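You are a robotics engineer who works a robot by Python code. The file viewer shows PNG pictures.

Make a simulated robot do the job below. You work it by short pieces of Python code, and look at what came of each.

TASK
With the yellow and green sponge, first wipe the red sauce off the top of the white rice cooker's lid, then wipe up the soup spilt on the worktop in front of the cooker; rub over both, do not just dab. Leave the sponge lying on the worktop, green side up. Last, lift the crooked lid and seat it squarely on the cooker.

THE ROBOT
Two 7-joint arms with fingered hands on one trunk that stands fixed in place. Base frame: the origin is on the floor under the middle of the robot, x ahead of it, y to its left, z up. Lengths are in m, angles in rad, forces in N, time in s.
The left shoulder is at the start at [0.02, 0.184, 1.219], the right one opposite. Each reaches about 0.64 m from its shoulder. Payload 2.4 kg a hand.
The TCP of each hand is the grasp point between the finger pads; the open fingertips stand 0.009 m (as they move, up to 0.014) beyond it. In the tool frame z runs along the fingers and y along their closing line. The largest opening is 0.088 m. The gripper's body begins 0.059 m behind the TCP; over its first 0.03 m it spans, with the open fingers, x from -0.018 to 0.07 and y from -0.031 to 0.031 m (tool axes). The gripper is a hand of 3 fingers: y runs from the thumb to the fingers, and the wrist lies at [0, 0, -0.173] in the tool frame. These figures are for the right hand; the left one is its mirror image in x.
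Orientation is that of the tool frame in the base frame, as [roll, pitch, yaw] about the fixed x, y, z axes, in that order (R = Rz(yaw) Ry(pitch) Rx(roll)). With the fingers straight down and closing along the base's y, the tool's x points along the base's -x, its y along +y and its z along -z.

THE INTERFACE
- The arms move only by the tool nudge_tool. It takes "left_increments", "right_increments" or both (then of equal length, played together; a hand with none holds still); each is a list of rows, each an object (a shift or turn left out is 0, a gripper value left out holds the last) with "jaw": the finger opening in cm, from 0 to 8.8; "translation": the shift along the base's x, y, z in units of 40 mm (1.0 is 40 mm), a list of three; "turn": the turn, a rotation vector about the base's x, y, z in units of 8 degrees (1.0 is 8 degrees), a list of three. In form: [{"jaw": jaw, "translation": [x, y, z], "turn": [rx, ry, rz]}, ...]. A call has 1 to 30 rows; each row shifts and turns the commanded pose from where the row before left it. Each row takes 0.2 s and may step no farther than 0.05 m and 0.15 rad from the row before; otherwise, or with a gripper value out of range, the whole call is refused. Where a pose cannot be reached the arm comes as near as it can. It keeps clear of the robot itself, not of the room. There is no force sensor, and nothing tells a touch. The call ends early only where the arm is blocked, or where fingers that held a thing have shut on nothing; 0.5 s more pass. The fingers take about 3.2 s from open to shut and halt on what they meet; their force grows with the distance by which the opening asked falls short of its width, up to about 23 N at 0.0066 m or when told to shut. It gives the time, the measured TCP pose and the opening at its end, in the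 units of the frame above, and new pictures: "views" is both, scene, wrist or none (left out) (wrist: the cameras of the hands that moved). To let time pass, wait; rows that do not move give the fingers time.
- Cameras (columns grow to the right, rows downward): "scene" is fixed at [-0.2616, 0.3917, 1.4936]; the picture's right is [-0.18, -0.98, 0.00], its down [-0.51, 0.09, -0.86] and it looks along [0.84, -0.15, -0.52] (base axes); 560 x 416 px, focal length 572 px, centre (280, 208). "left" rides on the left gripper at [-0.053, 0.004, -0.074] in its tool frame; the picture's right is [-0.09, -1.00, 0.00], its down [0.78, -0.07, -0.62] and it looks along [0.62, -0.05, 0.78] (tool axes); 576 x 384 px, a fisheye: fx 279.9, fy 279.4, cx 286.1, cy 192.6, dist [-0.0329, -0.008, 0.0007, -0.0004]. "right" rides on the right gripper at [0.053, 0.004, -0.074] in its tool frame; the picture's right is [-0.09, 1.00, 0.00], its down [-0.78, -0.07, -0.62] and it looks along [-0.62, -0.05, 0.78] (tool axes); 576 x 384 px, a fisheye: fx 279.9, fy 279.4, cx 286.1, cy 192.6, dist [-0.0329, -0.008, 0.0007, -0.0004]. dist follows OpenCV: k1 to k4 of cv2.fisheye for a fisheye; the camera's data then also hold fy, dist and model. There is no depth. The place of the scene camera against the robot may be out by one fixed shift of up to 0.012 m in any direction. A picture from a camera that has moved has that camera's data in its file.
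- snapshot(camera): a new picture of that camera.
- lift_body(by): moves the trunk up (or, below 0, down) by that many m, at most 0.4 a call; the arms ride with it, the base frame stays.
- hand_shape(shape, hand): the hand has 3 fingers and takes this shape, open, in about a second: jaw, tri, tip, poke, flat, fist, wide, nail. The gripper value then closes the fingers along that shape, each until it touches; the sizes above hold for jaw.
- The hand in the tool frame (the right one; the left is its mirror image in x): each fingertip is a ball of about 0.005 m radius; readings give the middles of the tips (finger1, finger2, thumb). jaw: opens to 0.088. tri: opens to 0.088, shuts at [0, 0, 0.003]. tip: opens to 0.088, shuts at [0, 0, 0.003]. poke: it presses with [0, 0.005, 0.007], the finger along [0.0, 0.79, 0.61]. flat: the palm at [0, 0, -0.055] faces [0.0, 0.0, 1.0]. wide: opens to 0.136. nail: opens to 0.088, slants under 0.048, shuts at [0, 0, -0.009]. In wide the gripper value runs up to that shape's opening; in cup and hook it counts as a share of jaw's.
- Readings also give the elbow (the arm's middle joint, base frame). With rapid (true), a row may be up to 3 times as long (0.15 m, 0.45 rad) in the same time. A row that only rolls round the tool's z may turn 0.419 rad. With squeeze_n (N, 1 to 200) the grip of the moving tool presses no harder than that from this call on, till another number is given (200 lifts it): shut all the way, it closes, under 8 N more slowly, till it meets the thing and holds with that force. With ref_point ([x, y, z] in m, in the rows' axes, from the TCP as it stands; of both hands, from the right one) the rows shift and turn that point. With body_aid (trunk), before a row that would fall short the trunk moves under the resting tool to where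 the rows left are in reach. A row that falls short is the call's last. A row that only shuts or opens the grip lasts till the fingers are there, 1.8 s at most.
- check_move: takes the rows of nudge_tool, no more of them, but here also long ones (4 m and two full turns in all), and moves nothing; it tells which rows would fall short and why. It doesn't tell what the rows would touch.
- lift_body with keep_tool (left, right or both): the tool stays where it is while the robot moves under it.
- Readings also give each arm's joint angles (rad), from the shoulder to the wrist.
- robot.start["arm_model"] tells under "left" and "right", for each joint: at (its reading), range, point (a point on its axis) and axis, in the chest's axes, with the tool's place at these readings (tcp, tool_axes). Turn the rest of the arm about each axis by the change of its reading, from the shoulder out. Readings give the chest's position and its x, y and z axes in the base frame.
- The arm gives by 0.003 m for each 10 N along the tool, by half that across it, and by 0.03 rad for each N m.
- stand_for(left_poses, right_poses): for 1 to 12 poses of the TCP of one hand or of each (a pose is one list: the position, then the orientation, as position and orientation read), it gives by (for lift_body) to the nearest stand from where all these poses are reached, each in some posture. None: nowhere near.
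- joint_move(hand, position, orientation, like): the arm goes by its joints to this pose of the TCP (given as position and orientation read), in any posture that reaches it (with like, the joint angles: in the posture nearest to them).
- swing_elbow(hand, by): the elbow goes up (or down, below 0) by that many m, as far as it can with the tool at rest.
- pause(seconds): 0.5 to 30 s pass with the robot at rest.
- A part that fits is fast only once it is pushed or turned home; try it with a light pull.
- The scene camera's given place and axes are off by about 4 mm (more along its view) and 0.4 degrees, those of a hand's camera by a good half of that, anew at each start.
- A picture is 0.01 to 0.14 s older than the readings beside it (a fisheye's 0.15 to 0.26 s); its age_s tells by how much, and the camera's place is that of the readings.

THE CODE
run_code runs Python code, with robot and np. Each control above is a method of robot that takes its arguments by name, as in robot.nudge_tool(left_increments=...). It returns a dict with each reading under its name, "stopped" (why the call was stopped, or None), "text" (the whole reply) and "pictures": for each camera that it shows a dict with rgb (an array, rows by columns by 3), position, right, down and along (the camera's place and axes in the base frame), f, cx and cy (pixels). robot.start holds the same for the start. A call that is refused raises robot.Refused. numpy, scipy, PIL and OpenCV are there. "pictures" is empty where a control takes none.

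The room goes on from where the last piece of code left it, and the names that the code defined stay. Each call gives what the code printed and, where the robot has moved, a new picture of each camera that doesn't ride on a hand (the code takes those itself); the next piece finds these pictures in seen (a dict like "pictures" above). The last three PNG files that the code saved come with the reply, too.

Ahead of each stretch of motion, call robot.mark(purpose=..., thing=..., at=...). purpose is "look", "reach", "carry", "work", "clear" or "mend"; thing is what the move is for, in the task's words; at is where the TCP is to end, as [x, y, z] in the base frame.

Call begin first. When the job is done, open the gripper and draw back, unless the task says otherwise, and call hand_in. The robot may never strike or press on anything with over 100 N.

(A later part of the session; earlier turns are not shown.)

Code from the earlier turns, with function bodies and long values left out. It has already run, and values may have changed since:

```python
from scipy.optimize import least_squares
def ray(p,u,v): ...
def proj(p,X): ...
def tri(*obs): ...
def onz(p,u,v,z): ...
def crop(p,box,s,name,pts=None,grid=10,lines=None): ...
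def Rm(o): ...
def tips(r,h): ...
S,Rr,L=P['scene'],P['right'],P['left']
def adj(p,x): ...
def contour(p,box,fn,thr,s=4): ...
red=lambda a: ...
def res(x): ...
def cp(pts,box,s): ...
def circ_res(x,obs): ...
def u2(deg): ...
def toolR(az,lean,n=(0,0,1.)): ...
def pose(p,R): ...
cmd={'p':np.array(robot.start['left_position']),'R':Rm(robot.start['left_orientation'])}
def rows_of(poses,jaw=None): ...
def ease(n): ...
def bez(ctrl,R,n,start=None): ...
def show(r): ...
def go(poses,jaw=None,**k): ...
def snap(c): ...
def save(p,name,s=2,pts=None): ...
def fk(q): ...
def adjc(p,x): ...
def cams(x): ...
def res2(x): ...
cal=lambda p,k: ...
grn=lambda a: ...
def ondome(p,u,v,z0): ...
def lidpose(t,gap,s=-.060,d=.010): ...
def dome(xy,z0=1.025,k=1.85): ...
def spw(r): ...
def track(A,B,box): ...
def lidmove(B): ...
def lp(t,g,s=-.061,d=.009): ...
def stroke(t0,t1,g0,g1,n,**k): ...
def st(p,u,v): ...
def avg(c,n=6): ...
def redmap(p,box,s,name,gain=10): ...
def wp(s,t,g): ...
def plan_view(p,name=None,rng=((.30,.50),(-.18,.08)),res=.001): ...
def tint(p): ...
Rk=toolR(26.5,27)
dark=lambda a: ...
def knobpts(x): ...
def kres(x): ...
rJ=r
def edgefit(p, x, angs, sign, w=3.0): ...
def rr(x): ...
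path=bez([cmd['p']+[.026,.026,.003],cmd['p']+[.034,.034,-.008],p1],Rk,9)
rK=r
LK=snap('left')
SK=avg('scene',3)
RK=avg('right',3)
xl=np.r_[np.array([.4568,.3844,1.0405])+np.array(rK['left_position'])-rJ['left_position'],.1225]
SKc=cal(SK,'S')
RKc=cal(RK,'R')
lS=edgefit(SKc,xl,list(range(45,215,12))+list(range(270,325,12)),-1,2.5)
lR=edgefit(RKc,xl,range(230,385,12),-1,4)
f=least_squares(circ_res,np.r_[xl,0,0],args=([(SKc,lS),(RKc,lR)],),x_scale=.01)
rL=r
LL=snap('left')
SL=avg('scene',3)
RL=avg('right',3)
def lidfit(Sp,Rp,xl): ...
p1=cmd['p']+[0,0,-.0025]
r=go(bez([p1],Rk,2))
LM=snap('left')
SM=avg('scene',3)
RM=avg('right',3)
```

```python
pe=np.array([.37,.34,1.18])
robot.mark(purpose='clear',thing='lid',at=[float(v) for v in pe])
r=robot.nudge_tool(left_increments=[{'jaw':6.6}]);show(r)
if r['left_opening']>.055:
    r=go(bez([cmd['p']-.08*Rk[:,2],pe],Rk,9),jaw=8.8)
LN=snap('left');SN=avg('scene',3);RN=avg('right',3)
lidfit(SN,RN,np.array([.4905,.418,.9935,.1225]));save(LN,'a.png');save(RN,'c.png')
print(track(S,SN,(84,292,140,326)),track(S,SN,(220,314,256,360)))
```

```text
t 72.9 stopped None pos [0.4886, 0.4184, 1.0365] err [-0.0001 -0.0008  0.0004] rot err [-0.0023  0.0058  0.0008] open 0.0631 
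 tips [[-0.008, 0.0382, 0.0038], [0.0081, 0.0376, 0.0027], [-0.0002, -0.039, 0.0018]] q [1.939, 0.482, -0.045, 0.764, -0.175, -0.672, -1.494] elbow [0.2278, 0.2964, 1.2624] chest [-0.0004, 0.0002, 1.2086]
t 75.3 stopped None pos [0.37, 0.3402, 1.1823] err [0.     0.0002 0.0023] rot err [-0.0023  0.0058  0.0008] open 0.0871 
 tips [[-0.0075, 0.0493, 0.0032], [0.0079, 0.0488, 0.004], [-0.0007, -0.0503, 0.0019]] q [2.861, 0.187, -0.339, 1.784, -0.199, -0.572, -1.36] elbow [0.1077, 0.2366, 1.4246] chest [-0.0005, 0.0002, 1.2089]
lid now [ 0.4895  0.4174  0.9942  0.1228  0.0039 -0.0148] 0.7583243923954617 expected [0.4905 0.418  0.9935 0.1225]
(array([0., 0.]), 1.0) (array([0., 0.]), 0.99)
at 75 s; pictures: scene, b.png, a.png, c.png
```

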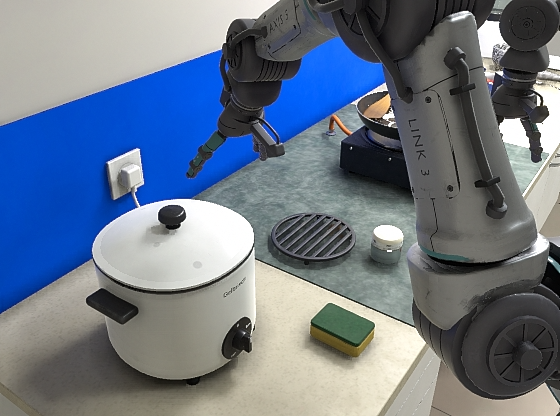

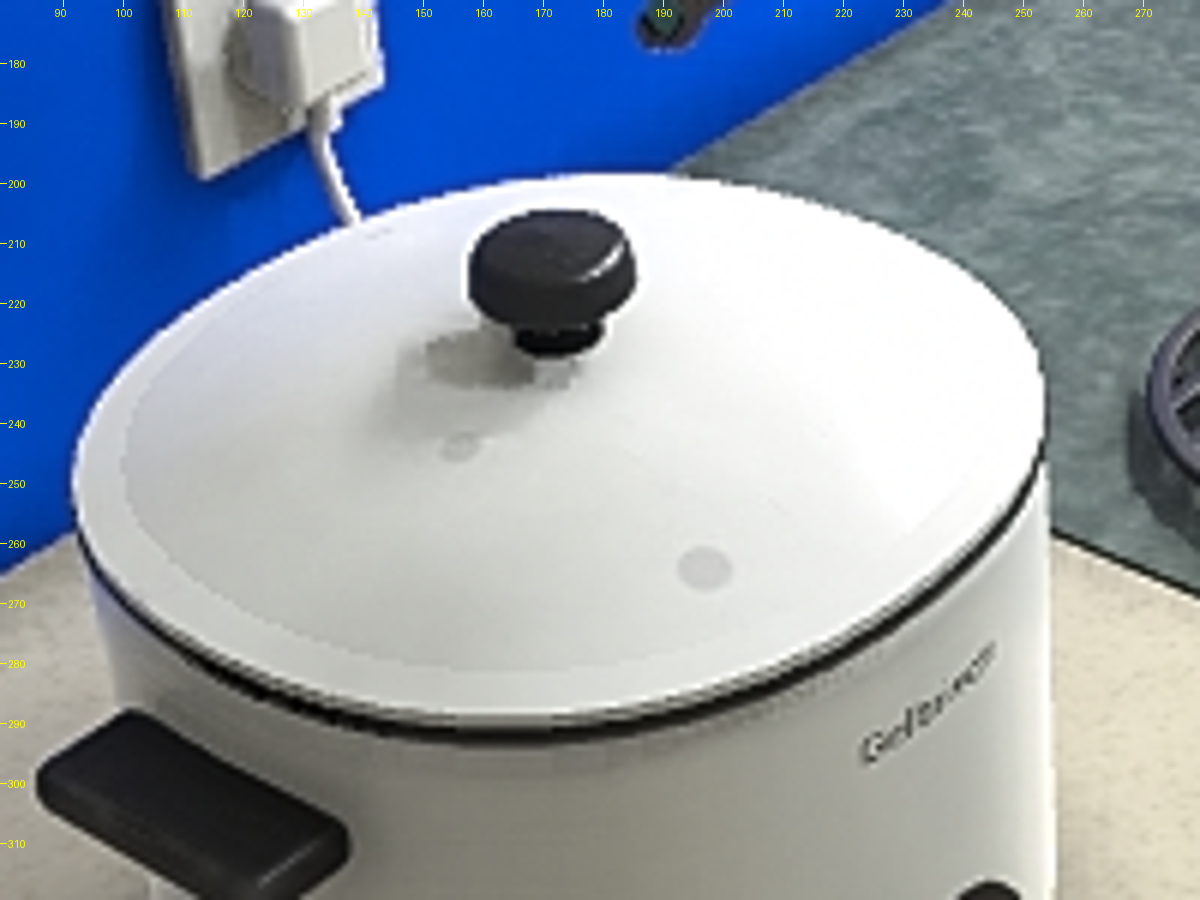

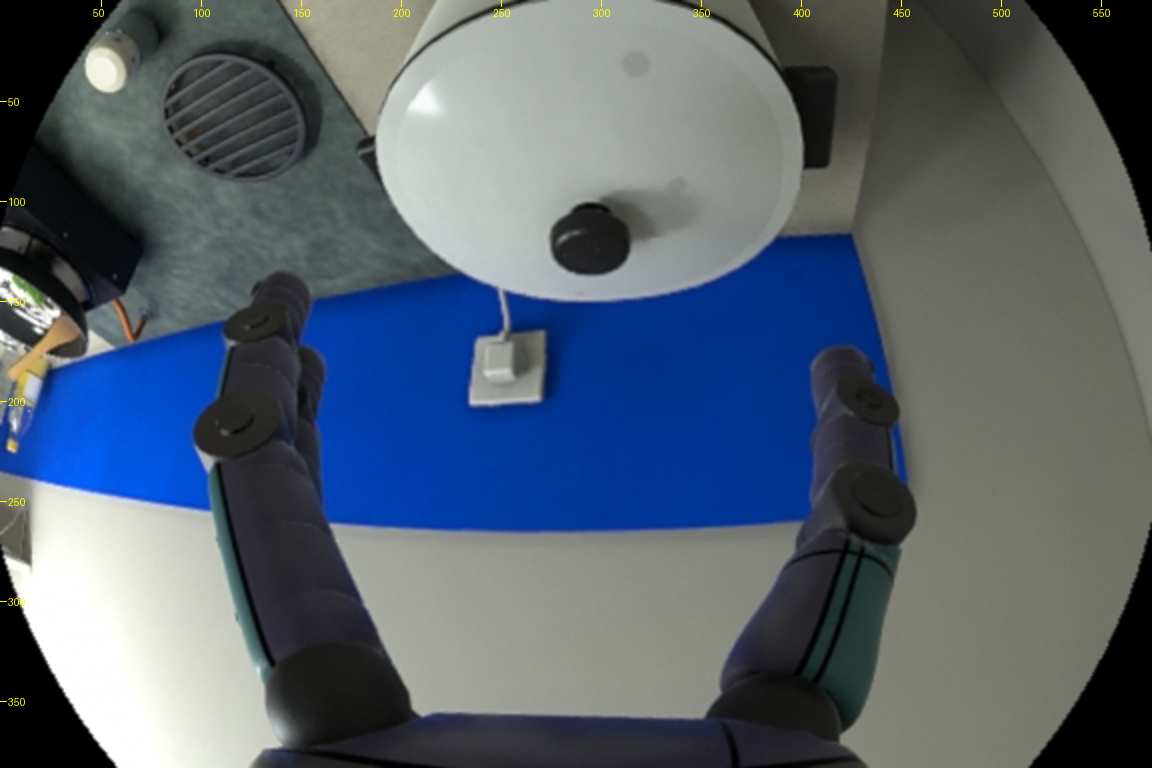

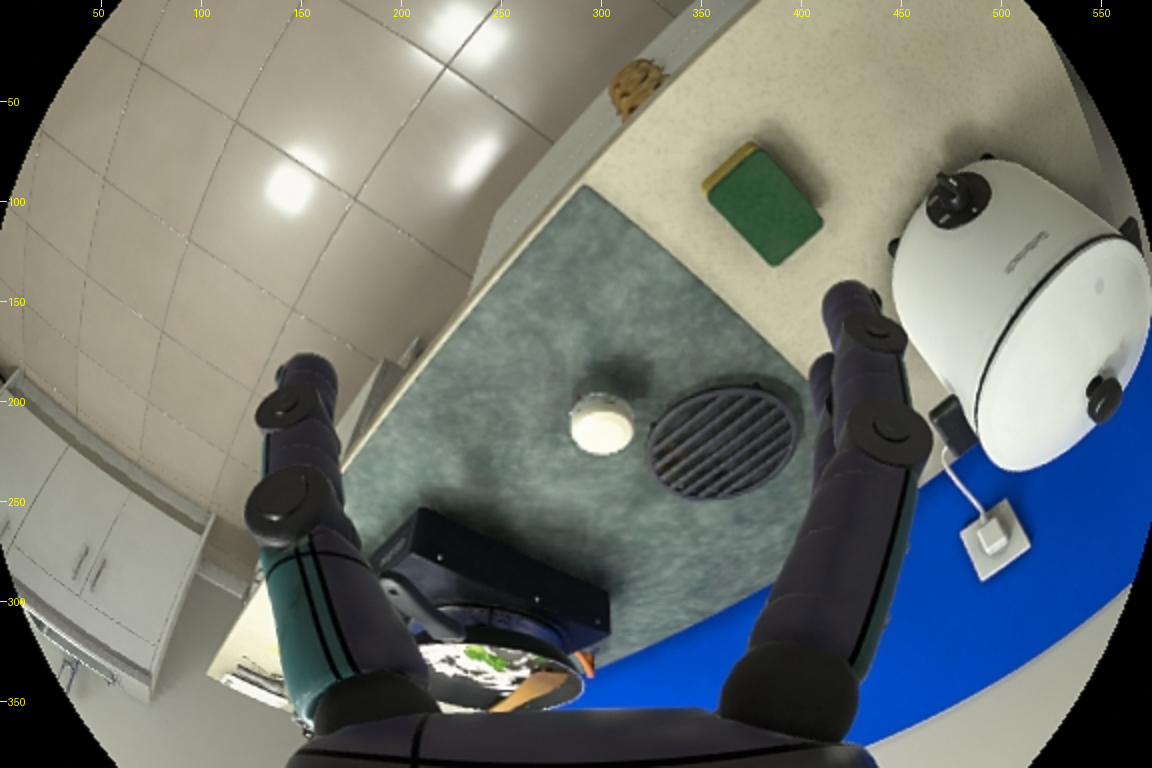

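Request:
hand_in()

```text
Handed in.
```

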